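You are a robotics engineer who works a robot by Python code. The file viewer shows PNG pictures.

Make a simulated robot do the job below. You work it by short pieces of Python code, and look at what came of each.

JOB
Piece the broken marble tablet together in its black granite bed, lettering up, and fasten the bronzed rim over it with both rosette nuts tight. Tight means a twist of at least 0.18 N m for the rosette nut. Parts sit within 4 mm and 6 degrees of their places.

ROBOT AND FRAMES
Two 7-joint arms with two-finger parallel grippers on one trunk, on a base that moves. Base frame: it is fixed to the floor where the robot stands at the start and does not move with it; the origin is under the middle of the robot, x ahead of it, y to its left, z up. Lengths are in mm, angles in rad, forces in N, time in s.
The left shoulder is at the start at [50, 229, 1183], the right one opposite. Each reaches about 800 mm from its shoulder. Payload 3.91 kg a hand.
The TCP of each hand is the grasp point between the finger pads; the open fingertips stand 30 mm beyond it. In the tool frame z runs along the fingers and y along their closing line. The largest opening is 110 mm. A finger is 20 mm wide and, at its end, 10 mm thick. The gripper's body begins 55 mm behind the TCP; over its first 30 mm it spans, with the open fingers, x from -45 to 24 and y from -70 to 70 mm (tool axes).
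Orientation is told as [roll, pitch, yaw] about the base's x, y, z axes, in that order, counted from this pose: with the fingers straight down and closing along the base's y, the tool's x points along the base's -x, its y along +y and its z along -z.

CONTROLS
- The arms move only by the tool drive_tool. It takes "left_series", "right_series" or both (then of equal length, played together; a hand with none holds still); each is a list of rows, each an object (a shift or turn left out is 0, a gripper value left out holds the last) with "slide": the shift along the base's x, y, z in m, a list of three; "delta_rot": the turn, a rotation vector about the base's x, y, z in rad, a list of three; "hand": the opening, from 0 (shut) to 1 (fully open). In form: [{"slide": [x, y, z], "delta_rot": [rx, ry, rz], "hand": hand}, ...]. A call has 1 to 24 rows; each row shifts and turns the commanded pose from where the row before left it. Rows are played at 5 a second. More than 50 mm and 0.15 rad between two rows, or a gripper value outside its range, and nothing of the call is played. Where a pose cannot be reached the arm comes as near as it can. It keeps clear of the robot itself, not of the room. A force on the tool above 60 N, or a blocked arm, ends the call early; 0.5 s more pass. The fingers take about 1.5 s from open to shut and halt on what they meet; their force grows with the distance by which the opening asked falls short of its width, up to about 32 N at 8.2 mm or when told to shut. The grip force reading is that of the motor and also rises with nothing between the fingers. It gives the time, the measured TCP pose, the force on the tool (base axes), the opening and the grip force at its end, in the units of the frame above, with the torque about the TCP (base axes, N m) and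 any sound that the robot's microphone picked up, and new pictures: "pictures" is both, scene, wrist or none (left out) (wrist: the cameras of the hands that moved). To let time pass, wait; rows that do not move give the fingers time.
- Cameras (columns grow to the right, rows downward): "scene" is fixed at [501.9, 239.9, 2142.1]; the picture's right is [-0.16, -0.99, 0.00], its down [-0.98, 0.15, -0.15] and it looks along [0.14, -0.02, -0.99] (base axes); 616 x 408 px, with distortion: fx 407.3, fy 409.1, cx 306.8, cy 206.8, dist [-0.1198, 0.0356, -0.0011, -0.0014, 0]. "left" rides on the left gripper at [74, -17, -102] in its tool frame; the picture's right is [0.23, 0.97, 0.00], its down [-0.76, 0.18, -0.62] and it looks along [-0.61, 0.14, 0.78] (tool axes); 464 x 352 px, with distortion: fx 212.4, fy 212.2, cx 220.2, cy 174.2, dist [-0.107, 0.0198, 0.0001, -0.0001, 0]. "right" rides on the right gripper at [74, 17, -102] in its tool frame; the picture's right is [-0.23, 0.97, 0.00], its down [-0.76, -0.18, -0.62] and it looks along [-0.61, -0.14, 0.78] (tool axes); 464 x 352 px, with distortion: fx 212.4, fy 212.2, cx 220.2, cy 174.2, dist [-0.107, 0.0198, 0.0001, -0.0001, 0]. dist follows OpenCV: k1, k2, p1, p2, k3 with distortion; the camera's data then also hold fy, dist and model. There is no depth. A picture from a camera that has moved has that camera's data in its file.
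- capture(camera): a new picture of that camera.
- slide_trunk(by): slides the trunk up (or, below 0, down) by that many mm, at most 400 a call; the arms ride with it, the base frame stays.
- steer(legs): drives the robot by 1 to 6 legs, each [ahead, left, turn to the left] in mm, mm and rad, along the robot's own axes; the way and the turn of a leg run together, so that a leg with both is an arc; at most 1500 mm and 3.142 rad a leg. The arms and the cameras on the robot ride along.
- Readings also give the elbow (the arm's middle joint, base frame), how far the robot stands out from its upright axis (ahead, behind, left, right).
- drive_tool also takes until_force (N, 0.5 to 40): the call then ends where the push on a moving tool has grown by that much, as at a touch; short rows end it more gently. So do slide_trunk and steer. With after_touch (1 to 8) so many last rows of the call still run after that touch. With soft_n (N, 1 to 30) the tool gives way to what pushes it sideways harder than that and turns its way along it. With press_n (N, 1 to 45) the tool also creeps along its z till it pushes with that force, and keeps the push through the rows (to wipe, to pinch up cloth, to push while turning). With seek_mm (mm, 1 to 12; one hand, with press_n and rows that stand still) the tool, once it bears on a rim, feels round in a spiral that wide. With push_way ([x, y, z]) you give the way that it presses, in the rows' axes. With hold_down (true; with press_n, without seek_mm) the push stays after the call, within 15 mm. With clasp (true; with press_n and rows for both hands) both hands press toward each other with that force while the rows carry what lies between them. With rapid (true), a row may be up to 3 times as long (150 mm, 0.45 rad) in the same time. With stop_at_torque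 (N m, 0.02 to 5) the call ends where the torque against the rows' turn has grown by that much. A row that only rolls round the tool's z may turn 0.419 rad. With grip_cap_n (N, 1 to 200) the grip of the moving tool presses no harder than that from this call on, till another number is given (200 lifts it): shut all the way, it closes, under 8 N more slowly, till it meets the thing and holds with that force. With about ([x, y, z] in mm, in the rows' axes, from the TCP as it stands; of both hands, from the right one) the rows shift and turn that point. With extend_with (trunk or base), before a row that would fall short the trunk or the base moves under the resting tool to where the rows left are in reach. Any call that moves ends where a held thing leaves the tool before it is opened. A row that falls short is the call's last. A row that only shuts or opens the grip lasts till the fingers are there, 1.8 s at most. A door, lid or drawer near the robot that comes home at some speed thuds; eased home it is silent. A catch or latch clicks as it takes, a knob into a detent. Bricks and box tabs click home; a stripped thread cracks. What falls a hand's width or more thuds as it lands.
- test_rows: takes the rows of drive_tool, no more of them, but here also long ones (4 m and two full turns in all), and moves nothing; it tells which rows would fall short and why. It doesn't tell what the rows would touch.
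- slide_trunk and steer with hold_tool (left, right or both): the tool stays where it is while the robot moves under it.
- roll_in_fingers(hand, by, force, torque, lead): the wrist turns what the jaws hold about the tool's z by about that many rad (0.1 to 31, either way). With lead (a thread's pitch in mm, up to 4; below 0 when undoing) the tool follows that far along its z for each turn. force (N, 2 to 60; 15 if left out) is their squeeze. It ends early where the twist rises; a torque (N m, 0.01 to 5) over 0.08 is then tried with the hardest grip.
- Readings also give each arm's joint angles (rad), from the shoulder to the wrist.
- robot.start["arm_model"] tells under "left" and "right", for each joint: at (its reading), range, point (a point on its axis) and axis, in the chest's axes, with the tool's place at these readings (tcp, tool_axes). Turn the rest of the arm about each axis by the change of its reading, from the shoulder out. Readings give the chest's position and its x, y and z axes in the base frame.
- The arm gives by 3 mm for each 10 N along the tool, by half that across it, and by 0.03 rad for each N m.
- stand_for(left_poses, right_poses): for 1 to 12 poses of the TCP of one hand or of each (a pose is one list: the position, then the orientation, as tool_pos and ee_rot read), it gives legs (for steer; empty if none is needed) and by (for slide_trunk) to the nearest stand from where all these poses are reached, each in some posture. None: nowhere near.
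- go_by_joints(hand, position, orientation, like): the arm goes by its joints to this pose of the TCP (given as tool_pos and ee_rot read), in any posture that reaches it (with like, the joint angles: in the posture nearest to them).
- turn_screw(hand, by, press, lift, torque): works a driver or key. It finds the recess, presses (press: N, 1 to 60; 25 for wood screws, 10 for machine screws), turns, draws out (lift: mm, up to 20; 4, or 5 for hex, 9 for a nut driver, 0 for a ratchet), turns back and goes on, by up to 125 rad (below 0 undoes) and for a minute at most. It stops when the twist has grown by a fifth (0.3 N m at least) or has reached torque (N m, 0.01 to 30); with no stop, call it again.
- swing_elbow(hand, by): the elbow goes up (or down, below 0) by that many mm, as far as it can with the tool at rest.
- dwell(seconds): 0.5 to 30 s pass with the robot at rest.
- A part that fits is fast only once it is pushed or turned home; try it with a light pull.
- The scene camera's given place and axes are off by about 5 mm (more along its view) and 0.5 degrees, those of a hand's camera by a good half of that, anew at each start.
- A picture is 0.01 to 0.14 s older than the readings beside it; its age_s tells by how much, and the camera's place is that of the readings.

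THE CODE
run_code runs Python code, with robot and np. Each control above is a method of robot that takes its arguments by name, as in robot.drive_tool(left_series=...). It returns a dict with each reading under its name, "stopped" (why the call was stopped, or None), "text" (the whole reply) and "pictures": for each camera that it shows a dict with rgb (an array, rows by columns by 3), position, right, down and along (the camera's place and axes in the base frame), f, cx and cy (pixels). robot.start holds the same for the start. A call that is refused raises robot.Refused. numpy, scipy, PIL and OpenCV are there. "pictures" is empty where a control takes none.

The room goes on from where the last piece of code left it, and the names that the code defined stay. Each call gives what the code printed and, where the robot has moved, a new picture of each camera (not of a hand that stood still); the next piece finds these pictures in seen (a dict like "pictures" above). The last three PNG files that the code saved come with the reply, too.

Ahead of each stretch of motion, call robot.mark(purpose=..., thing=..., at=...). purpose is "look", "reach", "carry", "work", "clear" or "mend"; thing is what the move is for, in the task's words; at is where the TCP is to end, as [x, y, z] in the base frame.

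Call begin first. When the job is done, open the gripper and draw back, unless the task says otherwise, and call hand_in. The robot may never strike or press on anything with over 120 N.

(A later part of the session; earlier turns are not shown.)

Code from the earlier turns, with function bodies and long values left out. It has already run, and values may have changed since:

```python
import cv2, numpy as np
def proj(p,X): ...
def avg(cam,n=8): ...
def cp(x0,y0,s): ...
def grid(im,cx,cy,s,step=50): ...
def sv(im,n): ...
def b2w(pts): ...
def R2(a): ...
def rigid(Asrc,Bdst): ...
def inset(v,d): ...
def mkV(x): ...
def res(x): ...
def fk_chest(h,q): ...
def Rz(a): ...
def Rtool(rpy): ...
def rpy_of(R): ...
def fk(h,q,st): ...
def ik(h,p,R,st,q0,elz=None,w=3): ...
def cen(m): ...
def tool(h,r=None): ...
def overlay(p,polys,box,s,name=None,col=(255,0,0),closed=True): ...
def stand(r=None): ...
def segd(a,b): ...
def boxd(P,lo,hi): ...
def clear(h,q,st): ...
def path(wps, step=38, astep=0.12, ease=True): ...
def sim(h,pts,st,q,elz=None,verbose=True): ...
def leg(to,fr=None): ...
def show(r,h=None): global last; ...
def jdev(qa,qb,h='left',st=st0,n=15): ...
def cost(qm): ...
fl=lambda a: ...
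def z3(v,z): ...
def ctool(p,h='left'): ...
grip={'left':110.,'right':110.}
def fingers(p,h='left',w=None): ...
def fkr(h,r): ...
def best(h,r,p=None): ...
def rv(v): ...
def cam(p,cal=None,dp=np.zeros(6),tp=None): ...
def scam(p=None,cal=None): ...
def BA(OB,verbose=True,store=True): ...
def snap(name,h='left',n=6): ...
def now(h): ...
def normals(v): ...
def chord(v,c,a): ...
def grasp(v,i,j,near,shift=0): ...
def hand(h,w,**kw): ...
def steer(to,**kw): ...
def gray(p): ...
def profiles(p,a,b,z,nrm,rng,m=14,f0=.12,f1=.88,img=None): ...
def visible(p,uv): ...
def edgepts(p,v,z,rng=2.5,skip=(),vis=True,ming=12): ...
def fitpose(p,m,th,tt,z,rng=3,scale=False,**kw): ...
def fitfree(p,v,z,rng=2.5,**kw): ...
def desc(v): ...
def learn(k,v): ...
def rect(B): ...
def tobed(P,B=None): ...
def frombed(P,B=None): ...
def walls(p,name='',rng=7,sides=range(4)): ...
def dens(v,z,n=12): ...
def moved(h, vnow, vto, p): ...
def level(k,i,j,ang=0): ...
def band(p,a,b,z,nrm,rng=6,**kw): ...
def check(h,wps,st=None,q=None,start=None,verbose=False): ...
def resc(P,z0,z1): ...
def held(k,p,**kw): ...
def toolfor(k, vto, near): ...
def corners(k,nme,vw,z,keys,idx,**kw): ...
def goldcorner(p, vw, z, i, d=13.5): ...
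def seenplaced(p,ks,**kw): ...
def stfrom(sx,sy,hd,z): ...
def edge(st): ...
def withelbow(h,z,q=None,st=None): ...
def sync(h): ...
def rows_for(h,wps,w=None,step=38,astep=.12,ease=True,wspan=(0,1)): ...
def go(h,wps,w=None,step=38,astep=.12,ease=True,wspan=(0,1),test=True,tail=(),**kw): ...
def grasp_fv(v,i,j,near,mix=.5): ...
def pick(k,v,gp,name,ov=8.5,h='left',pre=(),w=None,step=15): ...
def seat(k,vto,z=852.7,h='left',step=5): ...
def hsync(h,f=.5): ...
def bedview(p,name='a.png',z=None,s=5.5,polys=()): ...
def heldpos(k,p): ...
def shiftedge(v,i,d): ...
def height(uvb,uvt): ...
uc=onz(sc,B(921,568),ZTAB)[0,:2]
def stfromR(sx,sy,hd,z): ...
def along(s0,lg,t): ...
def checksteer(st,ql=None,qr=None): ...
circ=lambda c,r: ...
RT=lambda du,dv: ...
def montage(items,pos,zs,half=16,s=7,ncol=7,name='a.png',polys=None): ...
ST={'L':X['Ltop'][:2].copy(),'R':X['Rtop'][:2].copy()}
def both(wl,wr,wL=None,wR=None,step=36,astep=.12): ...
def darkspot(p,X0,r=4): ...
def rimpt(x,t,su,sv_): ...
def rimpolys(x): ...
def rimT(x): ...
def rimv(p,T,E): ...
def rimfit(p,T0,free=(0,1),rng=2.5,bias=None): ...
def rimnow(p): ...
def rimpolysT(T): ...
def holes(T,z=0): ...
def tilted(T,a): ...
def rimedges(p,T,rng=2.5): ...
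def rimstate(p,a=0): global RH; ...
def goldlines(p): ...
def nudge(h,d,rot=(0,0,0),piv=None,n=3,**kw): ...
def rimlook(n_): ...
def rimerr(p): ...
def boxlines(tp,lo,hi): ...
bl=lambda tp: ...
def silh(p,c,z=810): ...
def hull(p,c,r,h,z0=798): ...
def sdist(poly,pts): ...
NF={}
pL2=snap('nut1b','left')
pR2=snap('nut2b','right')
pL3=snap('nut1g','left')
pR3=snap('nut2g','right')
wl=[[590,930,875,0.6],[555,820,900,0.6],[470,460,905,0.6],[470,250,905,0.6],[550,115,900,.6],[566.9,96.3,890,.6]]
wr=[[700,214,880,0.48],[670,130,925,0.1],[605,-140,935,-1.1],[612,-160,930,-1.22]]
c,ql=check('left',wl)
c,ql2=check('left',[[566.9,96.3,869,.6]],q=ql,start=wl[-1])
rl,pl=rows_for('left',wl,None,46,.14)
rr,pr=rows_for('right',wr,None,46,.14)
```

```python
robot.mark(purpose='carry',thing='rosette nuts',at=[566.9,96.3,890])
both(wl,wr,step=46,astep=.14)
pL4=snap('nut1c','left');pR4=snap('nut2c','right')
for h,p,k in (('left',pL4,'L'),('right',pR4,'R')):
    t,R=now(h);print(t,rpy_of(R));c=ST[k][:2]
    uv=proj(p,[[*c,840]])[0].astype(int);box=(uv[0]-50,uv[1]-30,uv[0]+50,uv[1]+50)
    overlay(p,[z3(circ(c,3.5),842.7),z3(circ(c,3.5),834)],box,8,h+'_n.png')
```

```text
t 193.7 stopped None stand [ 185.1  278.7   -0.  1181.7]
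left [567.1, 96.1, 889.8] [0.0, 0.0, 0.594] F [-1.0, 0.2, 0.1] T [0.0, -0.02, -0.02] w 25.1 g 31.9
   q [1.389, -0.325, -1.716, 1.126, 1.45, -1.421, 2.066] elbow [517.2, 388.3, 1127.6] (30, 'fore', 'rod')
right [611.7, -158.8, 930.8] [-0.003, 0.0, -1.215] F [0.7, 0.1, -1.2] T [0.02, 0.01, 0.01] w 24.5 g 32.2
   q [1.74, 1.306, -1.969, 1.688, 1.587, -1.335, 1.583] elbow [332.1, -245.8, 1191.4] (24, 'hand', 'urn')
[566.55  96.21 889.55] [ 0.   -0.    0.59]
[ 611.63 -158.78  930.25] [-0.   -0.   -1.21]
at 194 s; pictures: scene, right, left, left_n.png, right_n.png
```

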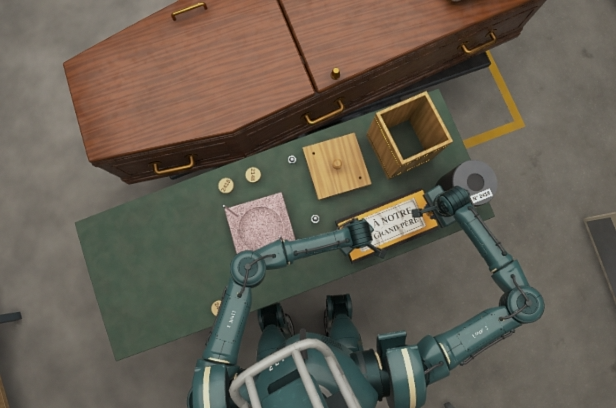

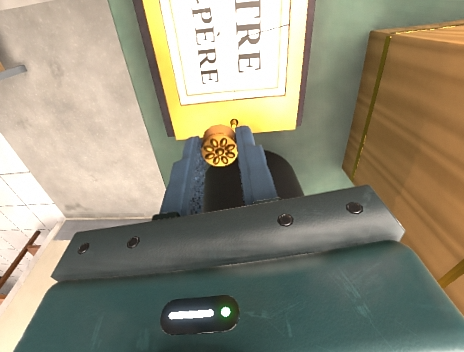

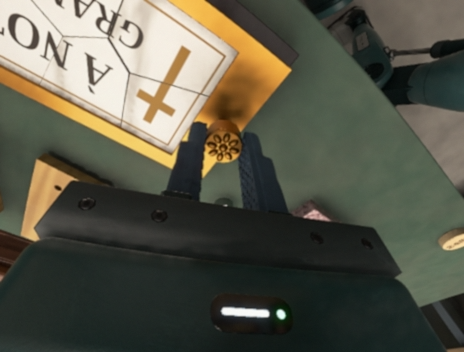

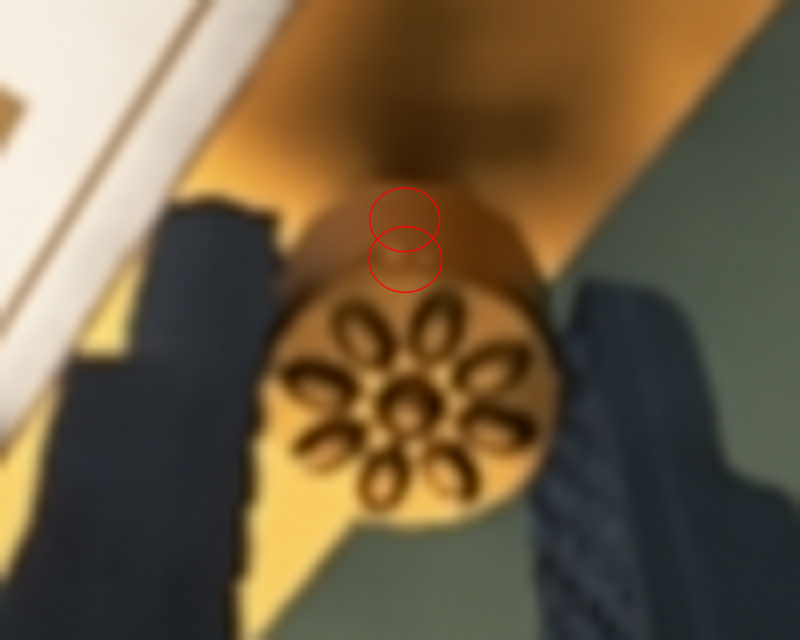

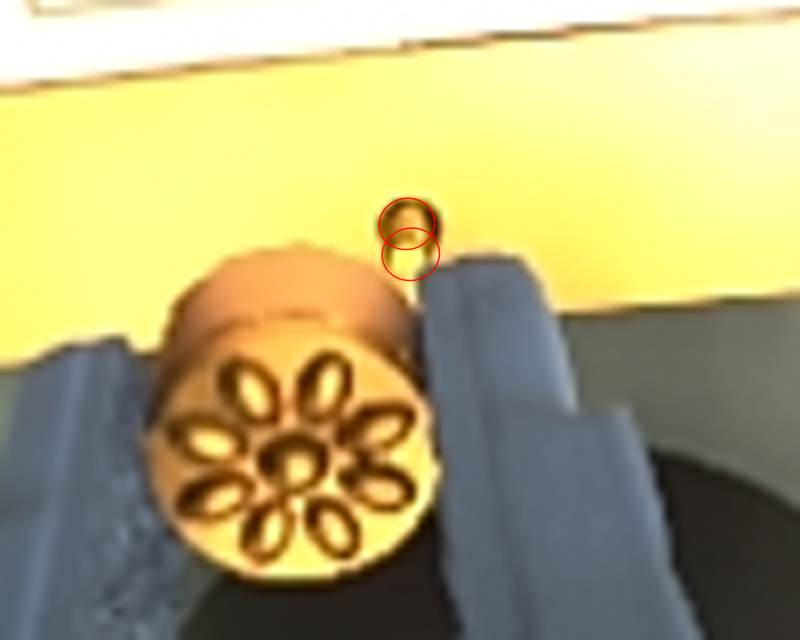

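```python
def topv(p,c,z,half=70,s=5):
    g=(np.arange(2*half*s)+.5)/s-half
    X,Y=np.meshgrid(g,g,indexing='ij');P=np.c_[c[0]-X.ravel(),c[1]-Y.ravel(),np.full(X.size,z)]
    uv=proj(p,P).astype(np.float32).reshape(X.shape+(2,))
    return cv2.remap(p['rgb'],uv[...,0],uv[...,1],cv2.INTER_CUBIC)
c=np.array(ST['L'][:2]);ims=[]
for n in ('R10_','R9_','nut1c'):
    im=topv(cam(n),c,834,80,4).copy();cv2.circle(im,(320,320),14,(255,0,0),1);ims.append(im)
sv(np.hstack(ims),'a.png')
def ed(im):
    g=im.astype(np.float32);return sum(np.hypot(cv2.Sobel(g[...,k],-1,1,0,ksize=5),cv2.Sobel(g[...,k],-1,0,1,ksize=5)) for k in range(3))
a,b=ed(topv(cam('R10_'),c,834,80,6)),ed(topv(cam('nut1c'),c,834,80,6))
sv(np.dstack([np.clip(a/np.percentile(a,98.5),0,1),np.clip(b/np.percentile(b,98.5),0,1),0*a]).__mul__(255).astype(np.uint8),'b.png')
```

```text
at 194 s; pictures: a.png, b.png
```

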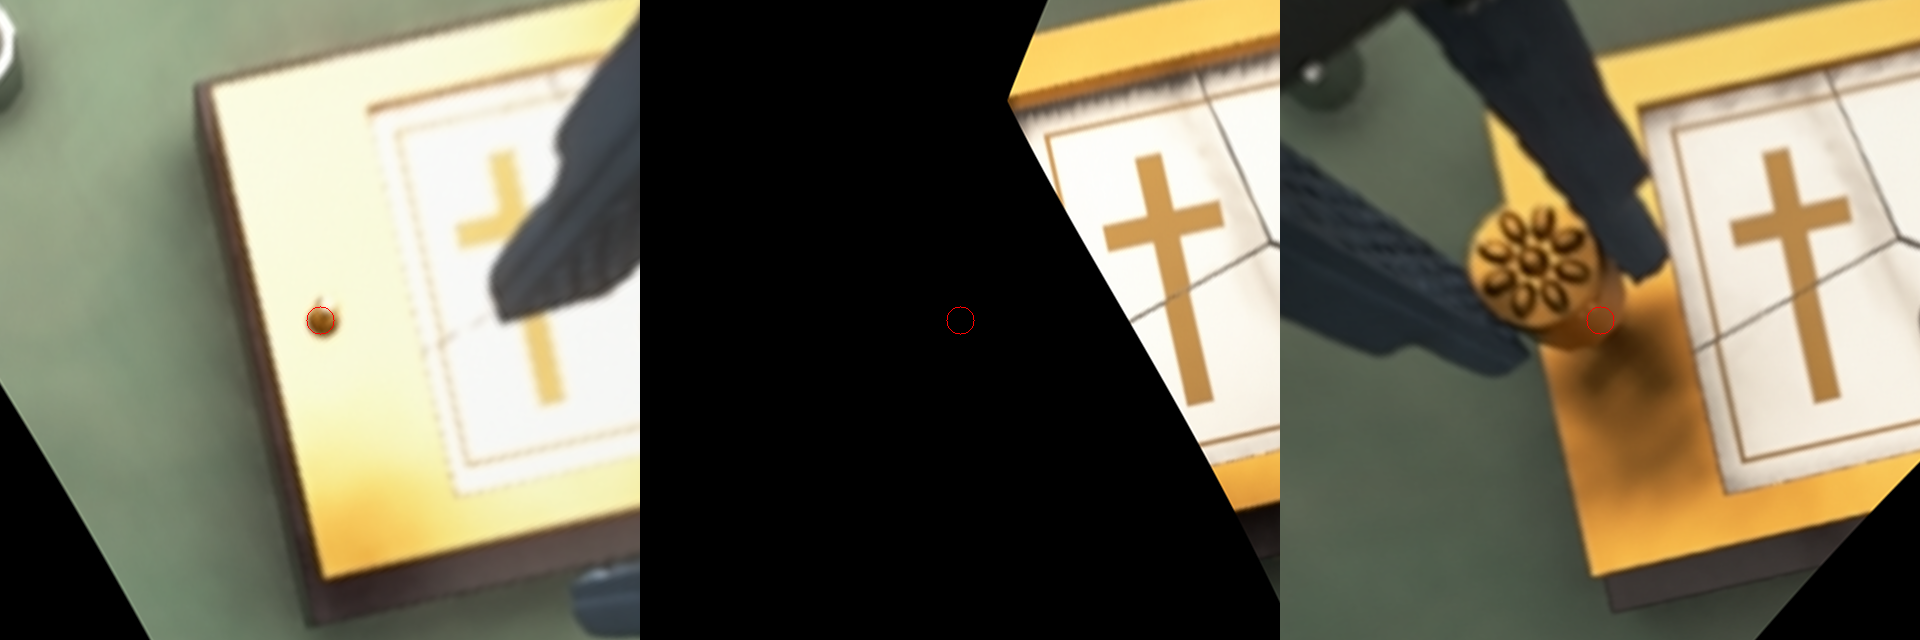

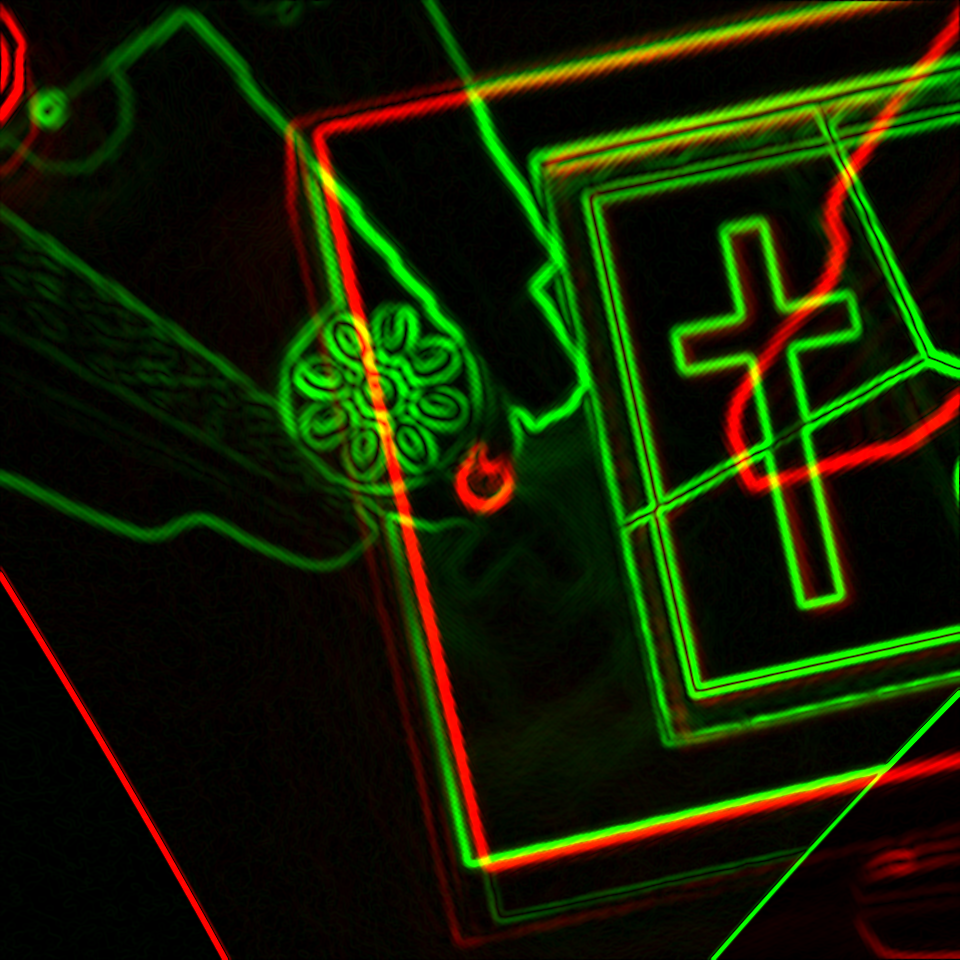

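```python
hsync('left',.7)
robot.mark(purpose='carry',thing='rosette nut',at=[567.1,98.2,877])
go('left',[[567.1,98.2,880.5,.6]],step=5)
p=snap('nut1d','left')
c=now('left')[0][:2];print(c)
a,b=ed(topv(cam('R10_'),np.array(ST['L'][:2])+[-.5,-.65],834,80,6)),ed(topv(p,c,834,80,6))
sv(np.dstack([np.clip(a/np.percentile(a,96),0,1),np.clip(b/np.percentile(b,98.5),0,1),0*a]).__mul__(255).astype(np.uint8),'b.png')
```

```text
t 194.8 stopped None stand [ 185.1  278.7   -0.  1181.7]
left [569.7, 96.7, 880.3] [-0.001, 0.0, 0.604] F [0.6, 0.4, -0.8] T [-0.02, 0.01, 0.01] w 25.1 g 31.8
   q [1.372, -0.321, -1.724, 1.115, 1.44, -1.407, 2.066] elbow [516.3, 390.9, 1121.1] (24, 'fore', 'rod')
   rows 4 cmd [567.1  98.2 880.5   0.6] est [568.93  97.55 880.6 ] [ -0.85   0.52 603.69]
[568.93  97.55]
at 195 s; pictures: scene, left, b.png
```

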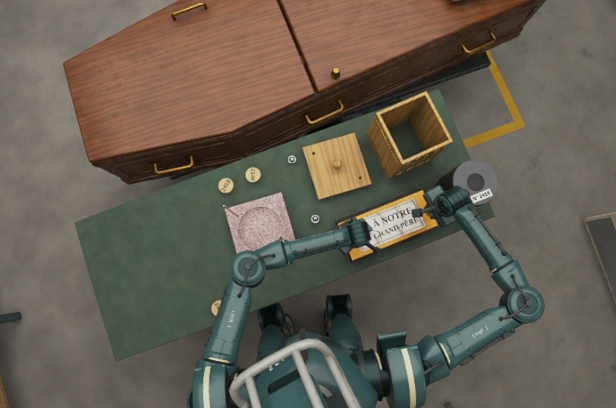

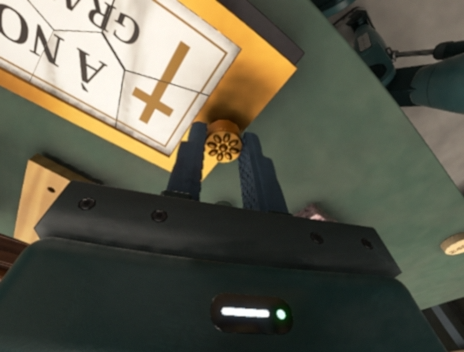

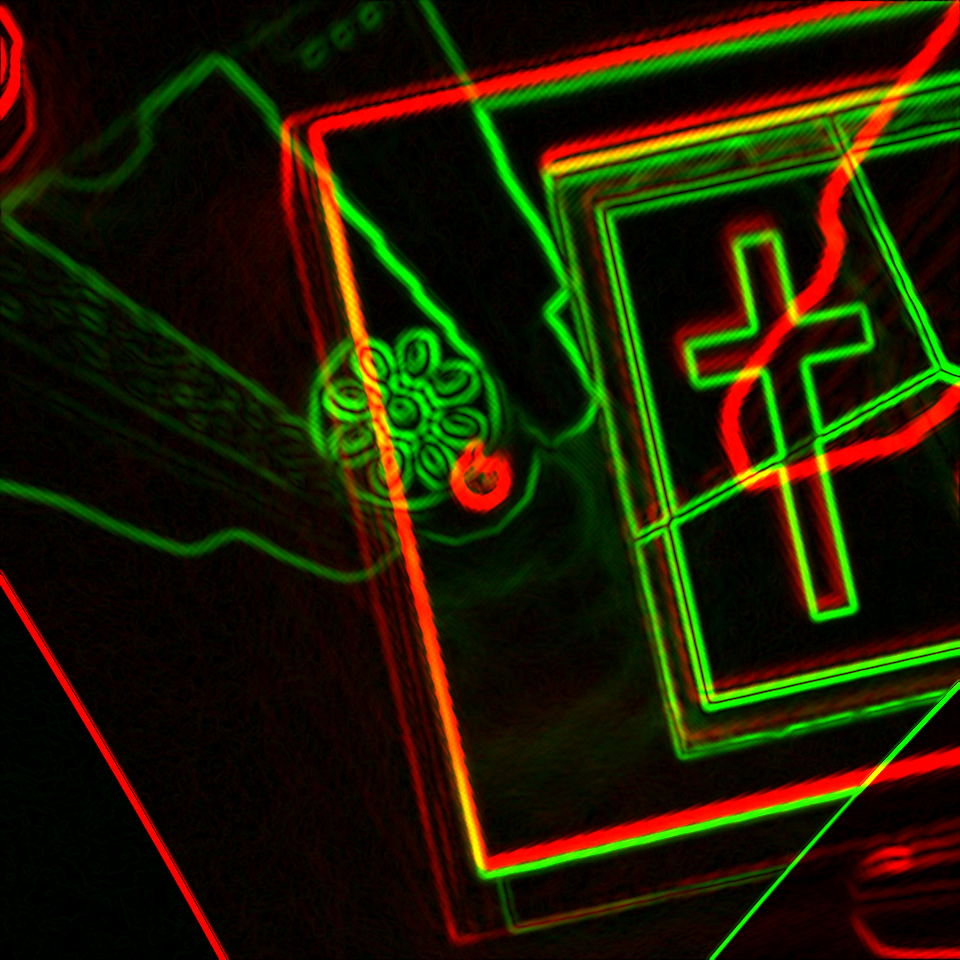

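```python
def S(*d,rz=0,**k): return dict(slide=fl(np.array(d)/1000),delta_rot=[0,0,float(rz)],**k)
robot.mark(purpose='carry',thing='rosette nut',at=[566.7,97.3,876])
r=show(robot.drive_tool(left_series=[S(-1.3,-.1,-.6),S(-.9,-.1,-.7)]+[S(0,0,-.9)]*8,until_force=3),'left');print(r['text'][-250:])
def lookL(n):
    p=snap(n,'left');t,R=now('left');c=(t+R[:,2]*35)[:2];print(t,rpy_of(R)*1000,c)
    a,b=ed(topv(cam('R10_'),np.array(ST['L'][:2])+[-.5,-.65],834,80,6)),ed(topv(p,c,834,80,6))
    sv(np.dstack([np.clip(a/np.percentile(a,97.5),0,1),np.clip(b/np.percentile(b,98.5),0,1),0*a]).__mul__(255).astype(np.uint8),'b.png')
    overlay(p,[],(160,95,290,195),7,'left_n.png')
lookL('nut1e')
```

```text
t 197.5 stopped stopped in row 10 (left hand): the force on the tool changed by as much as was asked; the commanded pose now lies on the row's line, as far along as the tool got stand [ 185.3  278.7   -0.  1181.7]
left [567.2, 96.9, 873.5] [-0.001, -0.003, 0.604] F [1.4, 0.0, -0.5] T [0.0, -0.06, -0.03] w 25.1 g 32.1
   q [1.358, -0.323, -1.735, 1.114, 1.426, -1.396, 2.072] elbow [514.7, 390.4, 1118.8] (22, 'fore', 'rod')
.7]
chest axes: [[1.0, -0.0021, -0.0003], [0.0021, 1.0, 0.0001], [0.0003, -0.0001, 1.0]]
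stopped in row 10 (left hand): the force on the tool changed by as much as was asked; the commanded pose now lies on the row's line, as far along as the tool got
[567.18  97.49 873.2 ] [ -2.26  -2.92 603.58] [567.31  97.49]
at 198 s; pictures: scene, left, b.png, left_n.png
```

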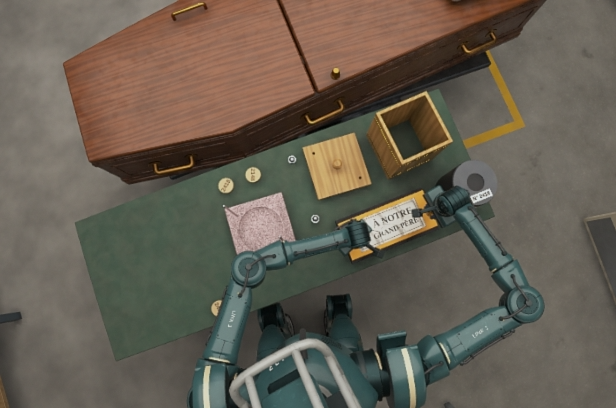

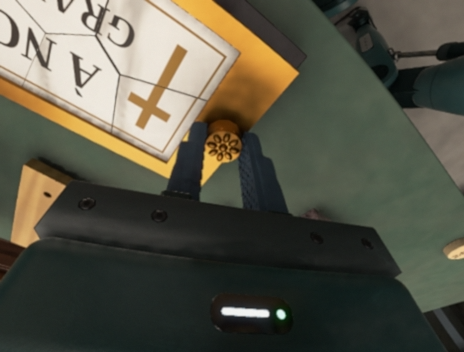

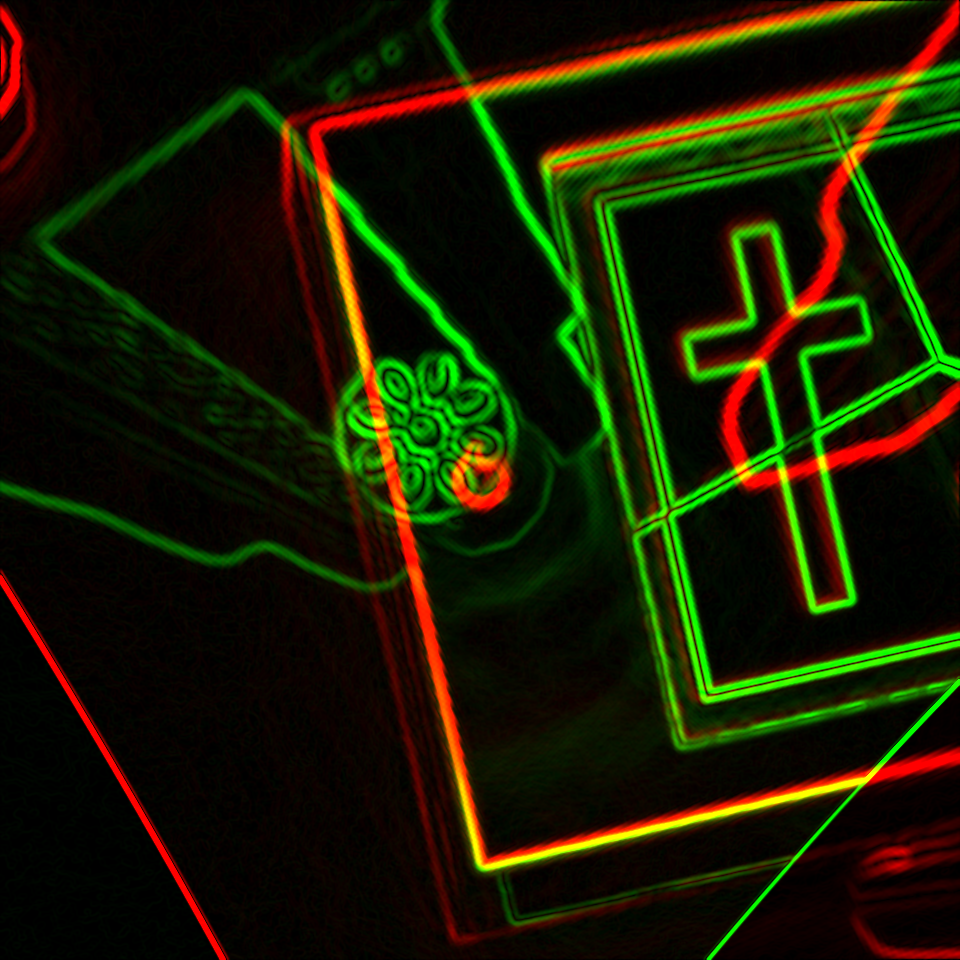

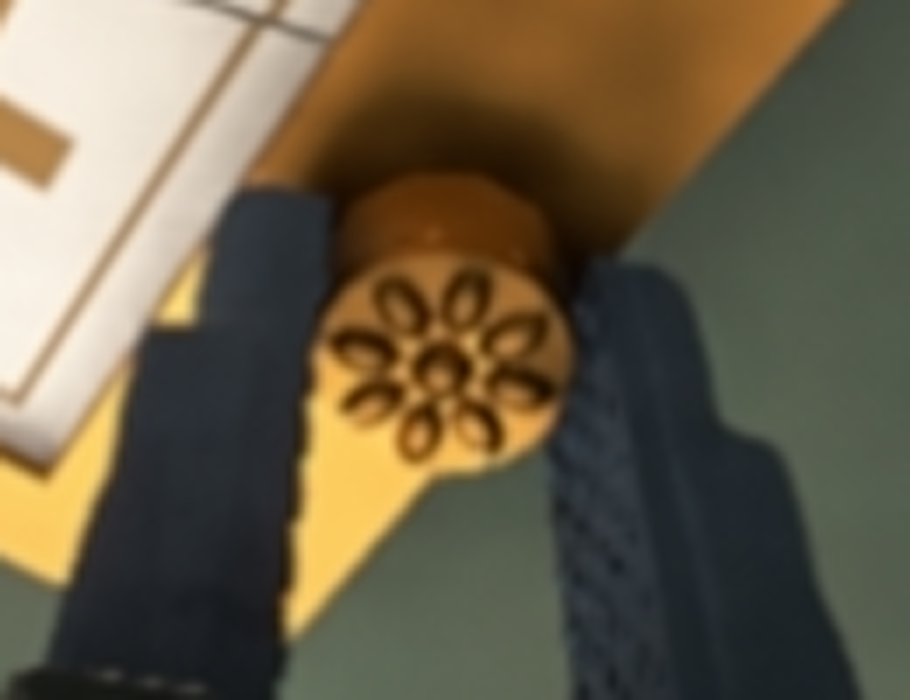

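```python
rows=[S(0,0,0,rz=-a) for a in [.15,.3]+[.4]*10+[.25]]
print(robot.test_rows(left_series=rows)['text'])
robot.mark(purpose='work',thing='rosette nut',at=[567,97.3,870])
r=show(robot.drive_tool(left_series=rows,press_n=4,stop_at_torque=.15),'left');print(r['text'][-450:])
lookL('nut1f')
```

```text
every row is in reach
t 200.9 stopped None stand [ 184.9  279.1   -0.  1181.7]
left [566.7, 96.0, 872.4] [-0.001, -0.005, 2.181] F [0.0, 2.4, 3.7] T [0.0, 0.03, 0.04] w 25.1 g 32.1
   q [1.356, -0.328, -1.738, 1.103, 1.433, -1.398, -2.641] elbow [516.7, 386.9, 1118.3] (22, 'fore', 'rod')
5
right_grasp_force: 32.2
right_joint angles: [1.74, 1.306, -1.97, 1.688, 1.587, -1.335, 1.583]
right_elbow: [332.1, -245.8, 1191.4]
left joints allow a turn about the tool's z of: [0.349, -5.76]
trunk travel left (down, up): [-402.0, 101.0]
robot x, y, heading: [187.0, 275.0, -0.002]
stands out: [488.0, 295.0, 295.0, 584.0]
chest position: [184.9, 279.1, 1181.7]
chest axes: [[1.0, -0.0021, 0.0001], [0.0021, 1.0, -0.0003], [-0.0001, 0.0004, 1.0]]
[566.51  97.25 872.06] [  -0.89   -3.93 2181.1 ] [566.45  97.39]
at 201 s; pictures: scene, left, b.png, left_n.png
```

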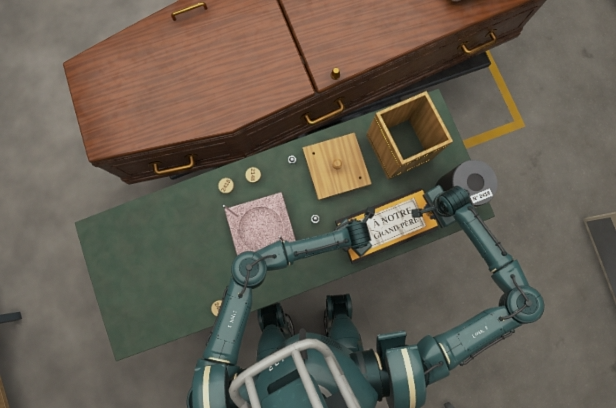

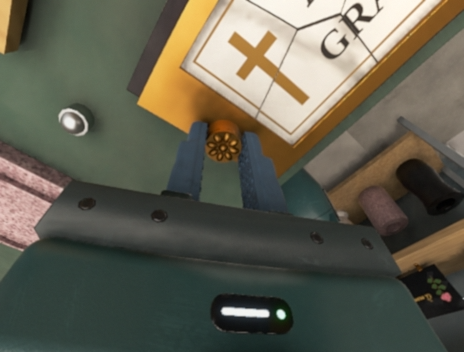

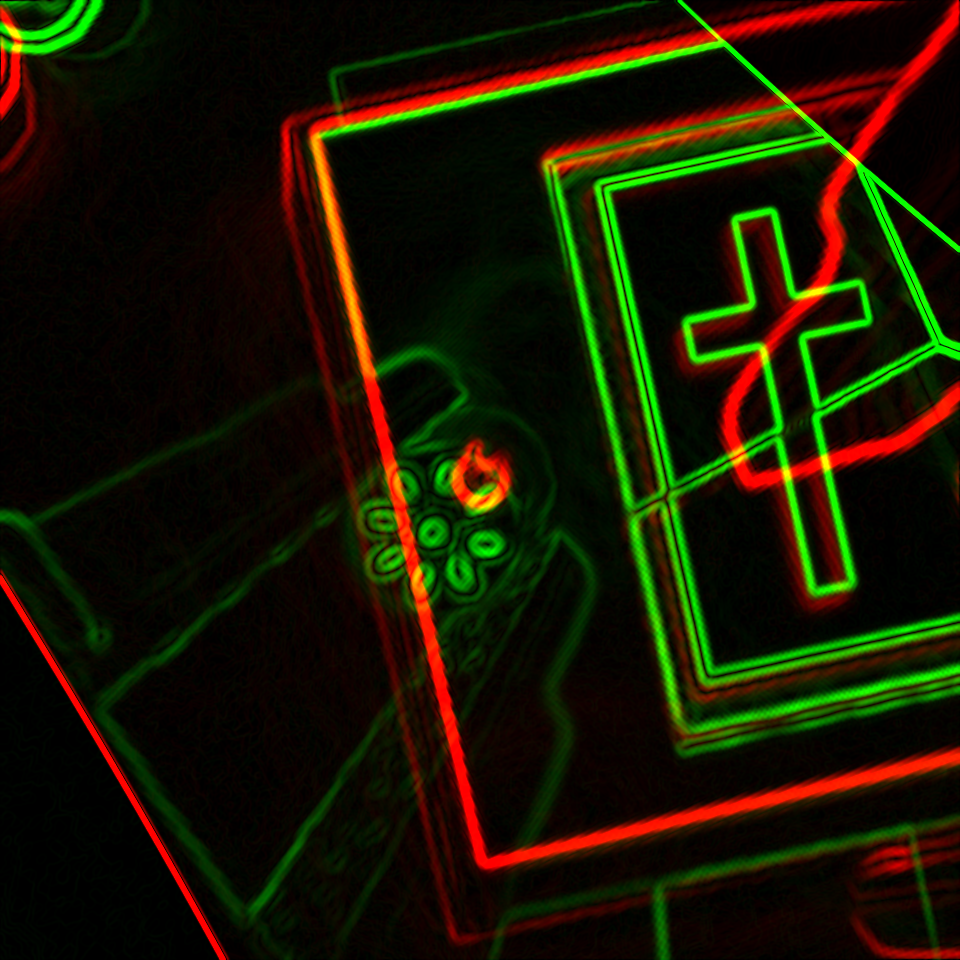

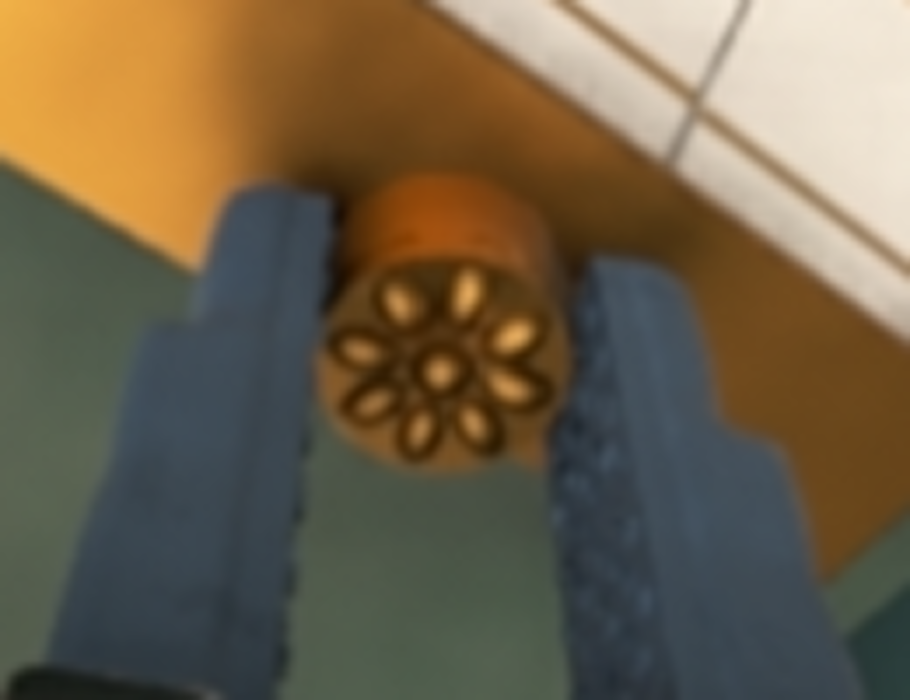

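```python
robot.mark(purpose='work',thing='rosette nut',at=[566.6,97.3,869])
r=show(robot.roll_in_fingers(hand='left',by=20,force=20,torque=.28,lead=1.4),'left');print(r['text'][-600:])
lookL('nut1g2')
```

```text
t 250.4 stopped the twist at the wrist rose to the torque asked for stand [ 185.   278.7   -0.  1181.3]
left [566.3, 97.2, 870.2] [-0.001, 0.005, -1.696] F [-0.7, -0.7, -0.6] T [-0.02, -0.01, 0.0] w 39.6 g 0.1
   q [1.021, -0.344, -1.316, 1.098, 0.906, -1.693, -0.363] elbow [481.8, 385.7, 1036.5] (28, 'fore', 'rod')
t_contact_force: [0.0, 0.4, -1.2]
right_mean force: [-0.41, 0.24, -0.89]
right_ft_torque: [-0.01, -0.02, 0.05]
right_grip_width: 24.4
right_grasp_force: 31.9
right_joint angles: [1.74, 1.306, -1.969, 1.688, 1.587, -1.337, 1.583]
right_elbow: [332.7, -244.7, 1191.5]
trunk travel left (down, up): [-401.0, 102.0]
robot x, y, heading: [187.0, 275.0, -0.002]
stands out: [488.0, 295.0, 295.0, 584.0]
chest position: [185.0, 278.7, 1181.3]
chest axes: [[1.0, -0.0021, 0.0], [0.0021, 1.0, 0.0], [0.0, 0.0, 1.0]]
fingers rolled: 14.19
strokes: 8
stopped: the twist at the wrist rose to the torque asked for
[566.46  97.29 869.92] [   -1.3      3.72 -1696.84] [566.43  97.43]
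at 250 s; pictures: scene, left, b.png, left_n.png
```

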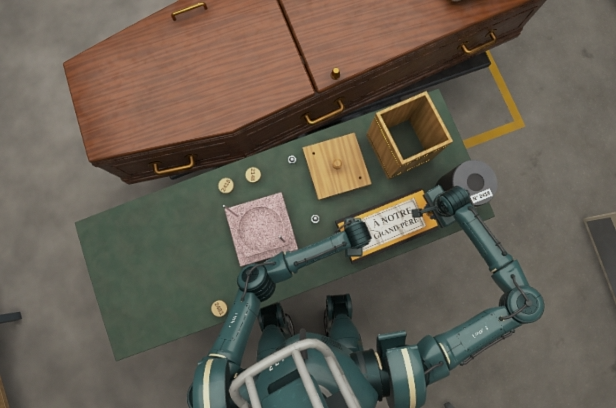

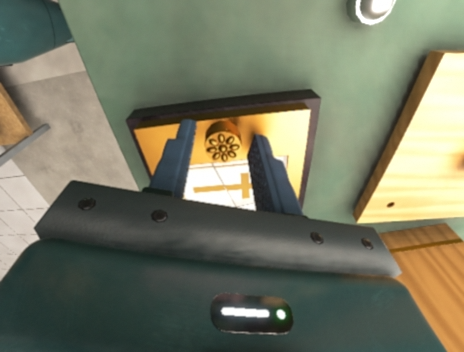

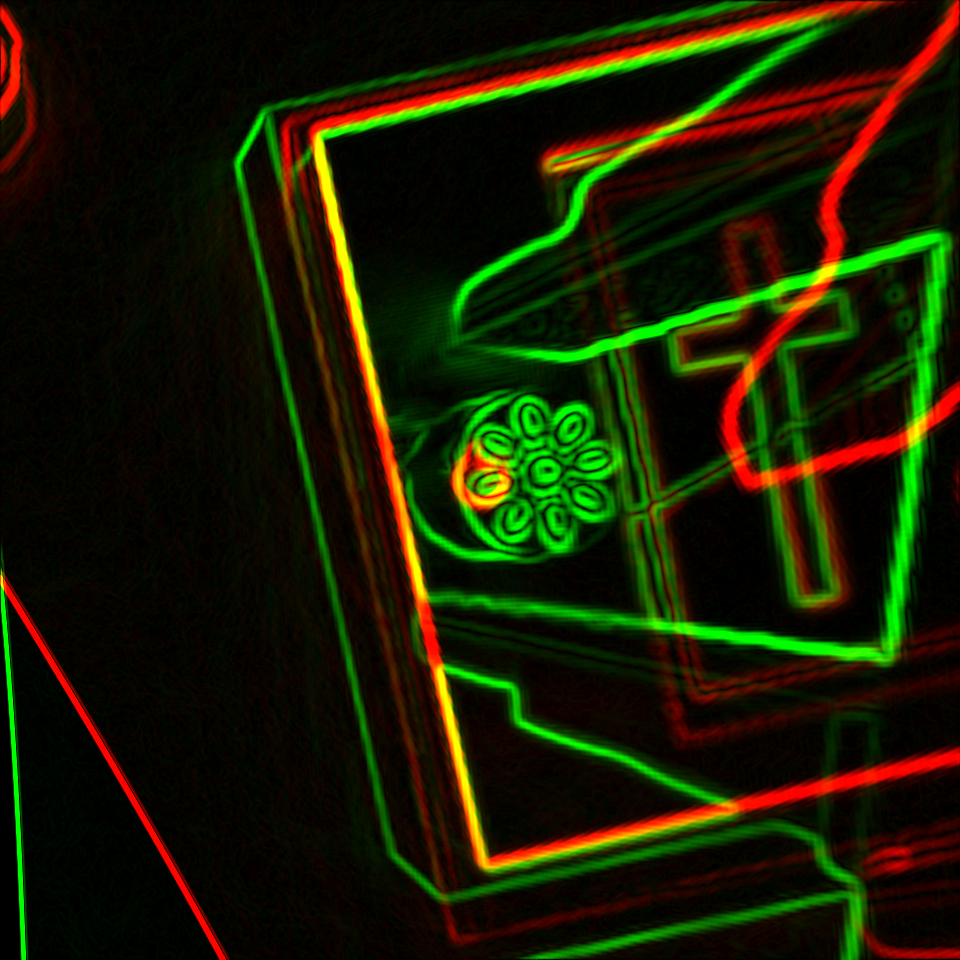

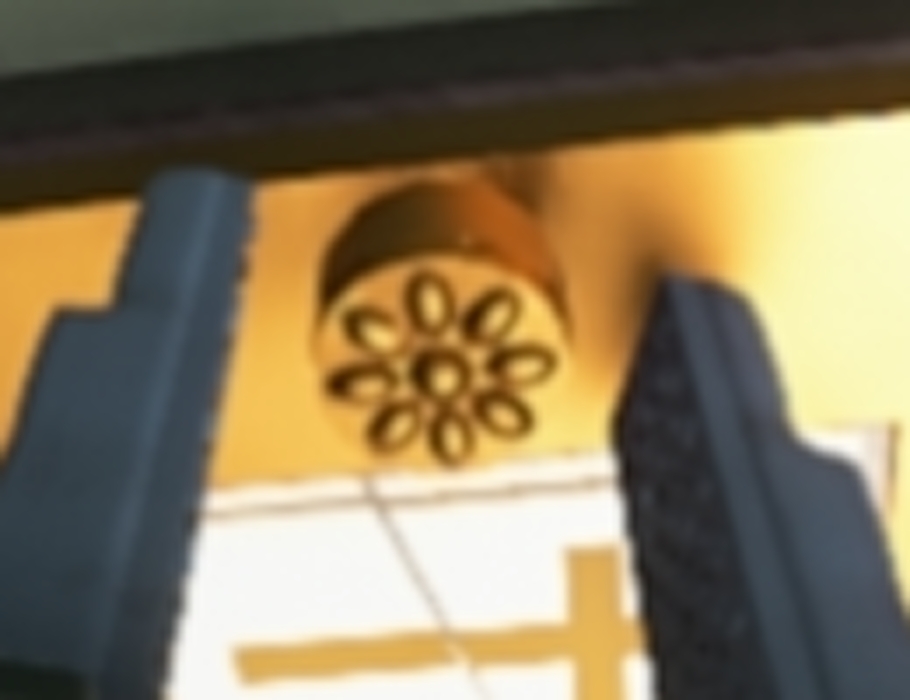

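```python
p=snap('nut2d','right');t,R=now('right');print(t,rpy_of(R))
def T2B(P): return np.array(P,float)@R.T+t
polys=[dens(T2B([(24,-70,-55),(24,70,-55),(-24,70,-55),(-24,-70,-55)]))] if False else []
def seg(a,b,n=30): return np.linspace(a,b,n)
def rect(x0,x1,y,z): return T2B(np.r_[seg((x0,-y,z),(x0,y,z)),seg((x0,y,z),(x1,y,z)),seg((x1,y,z),(x1,-y,z)),seg((x1,-y,z),(x0,-y,z))])
overlay(p,[rect(-15,15,58,-55),rect(-24,24,58,-75)],(0,100,464,352),4,'a.png')
ps=scam(avg('scene'));print(uc)
U=np.array([670,-287.5])
overlay(ps,[z3(circ(U,68.5),973),z3(circ(U,68.5),798),rect(-24,24,58,-70),rect(-45,-24,16,-70)],(400,145,520,245),10,'b.png')
overlay(ps,[],(400,145,520,245),10,'c.png');
```

```text
[ 611.43 -158.89  930.11] [-0.   -0.   -1.21]
[ 669.98 -286.29]
at 250 s; pictures: a.png, b.png, c.png
```

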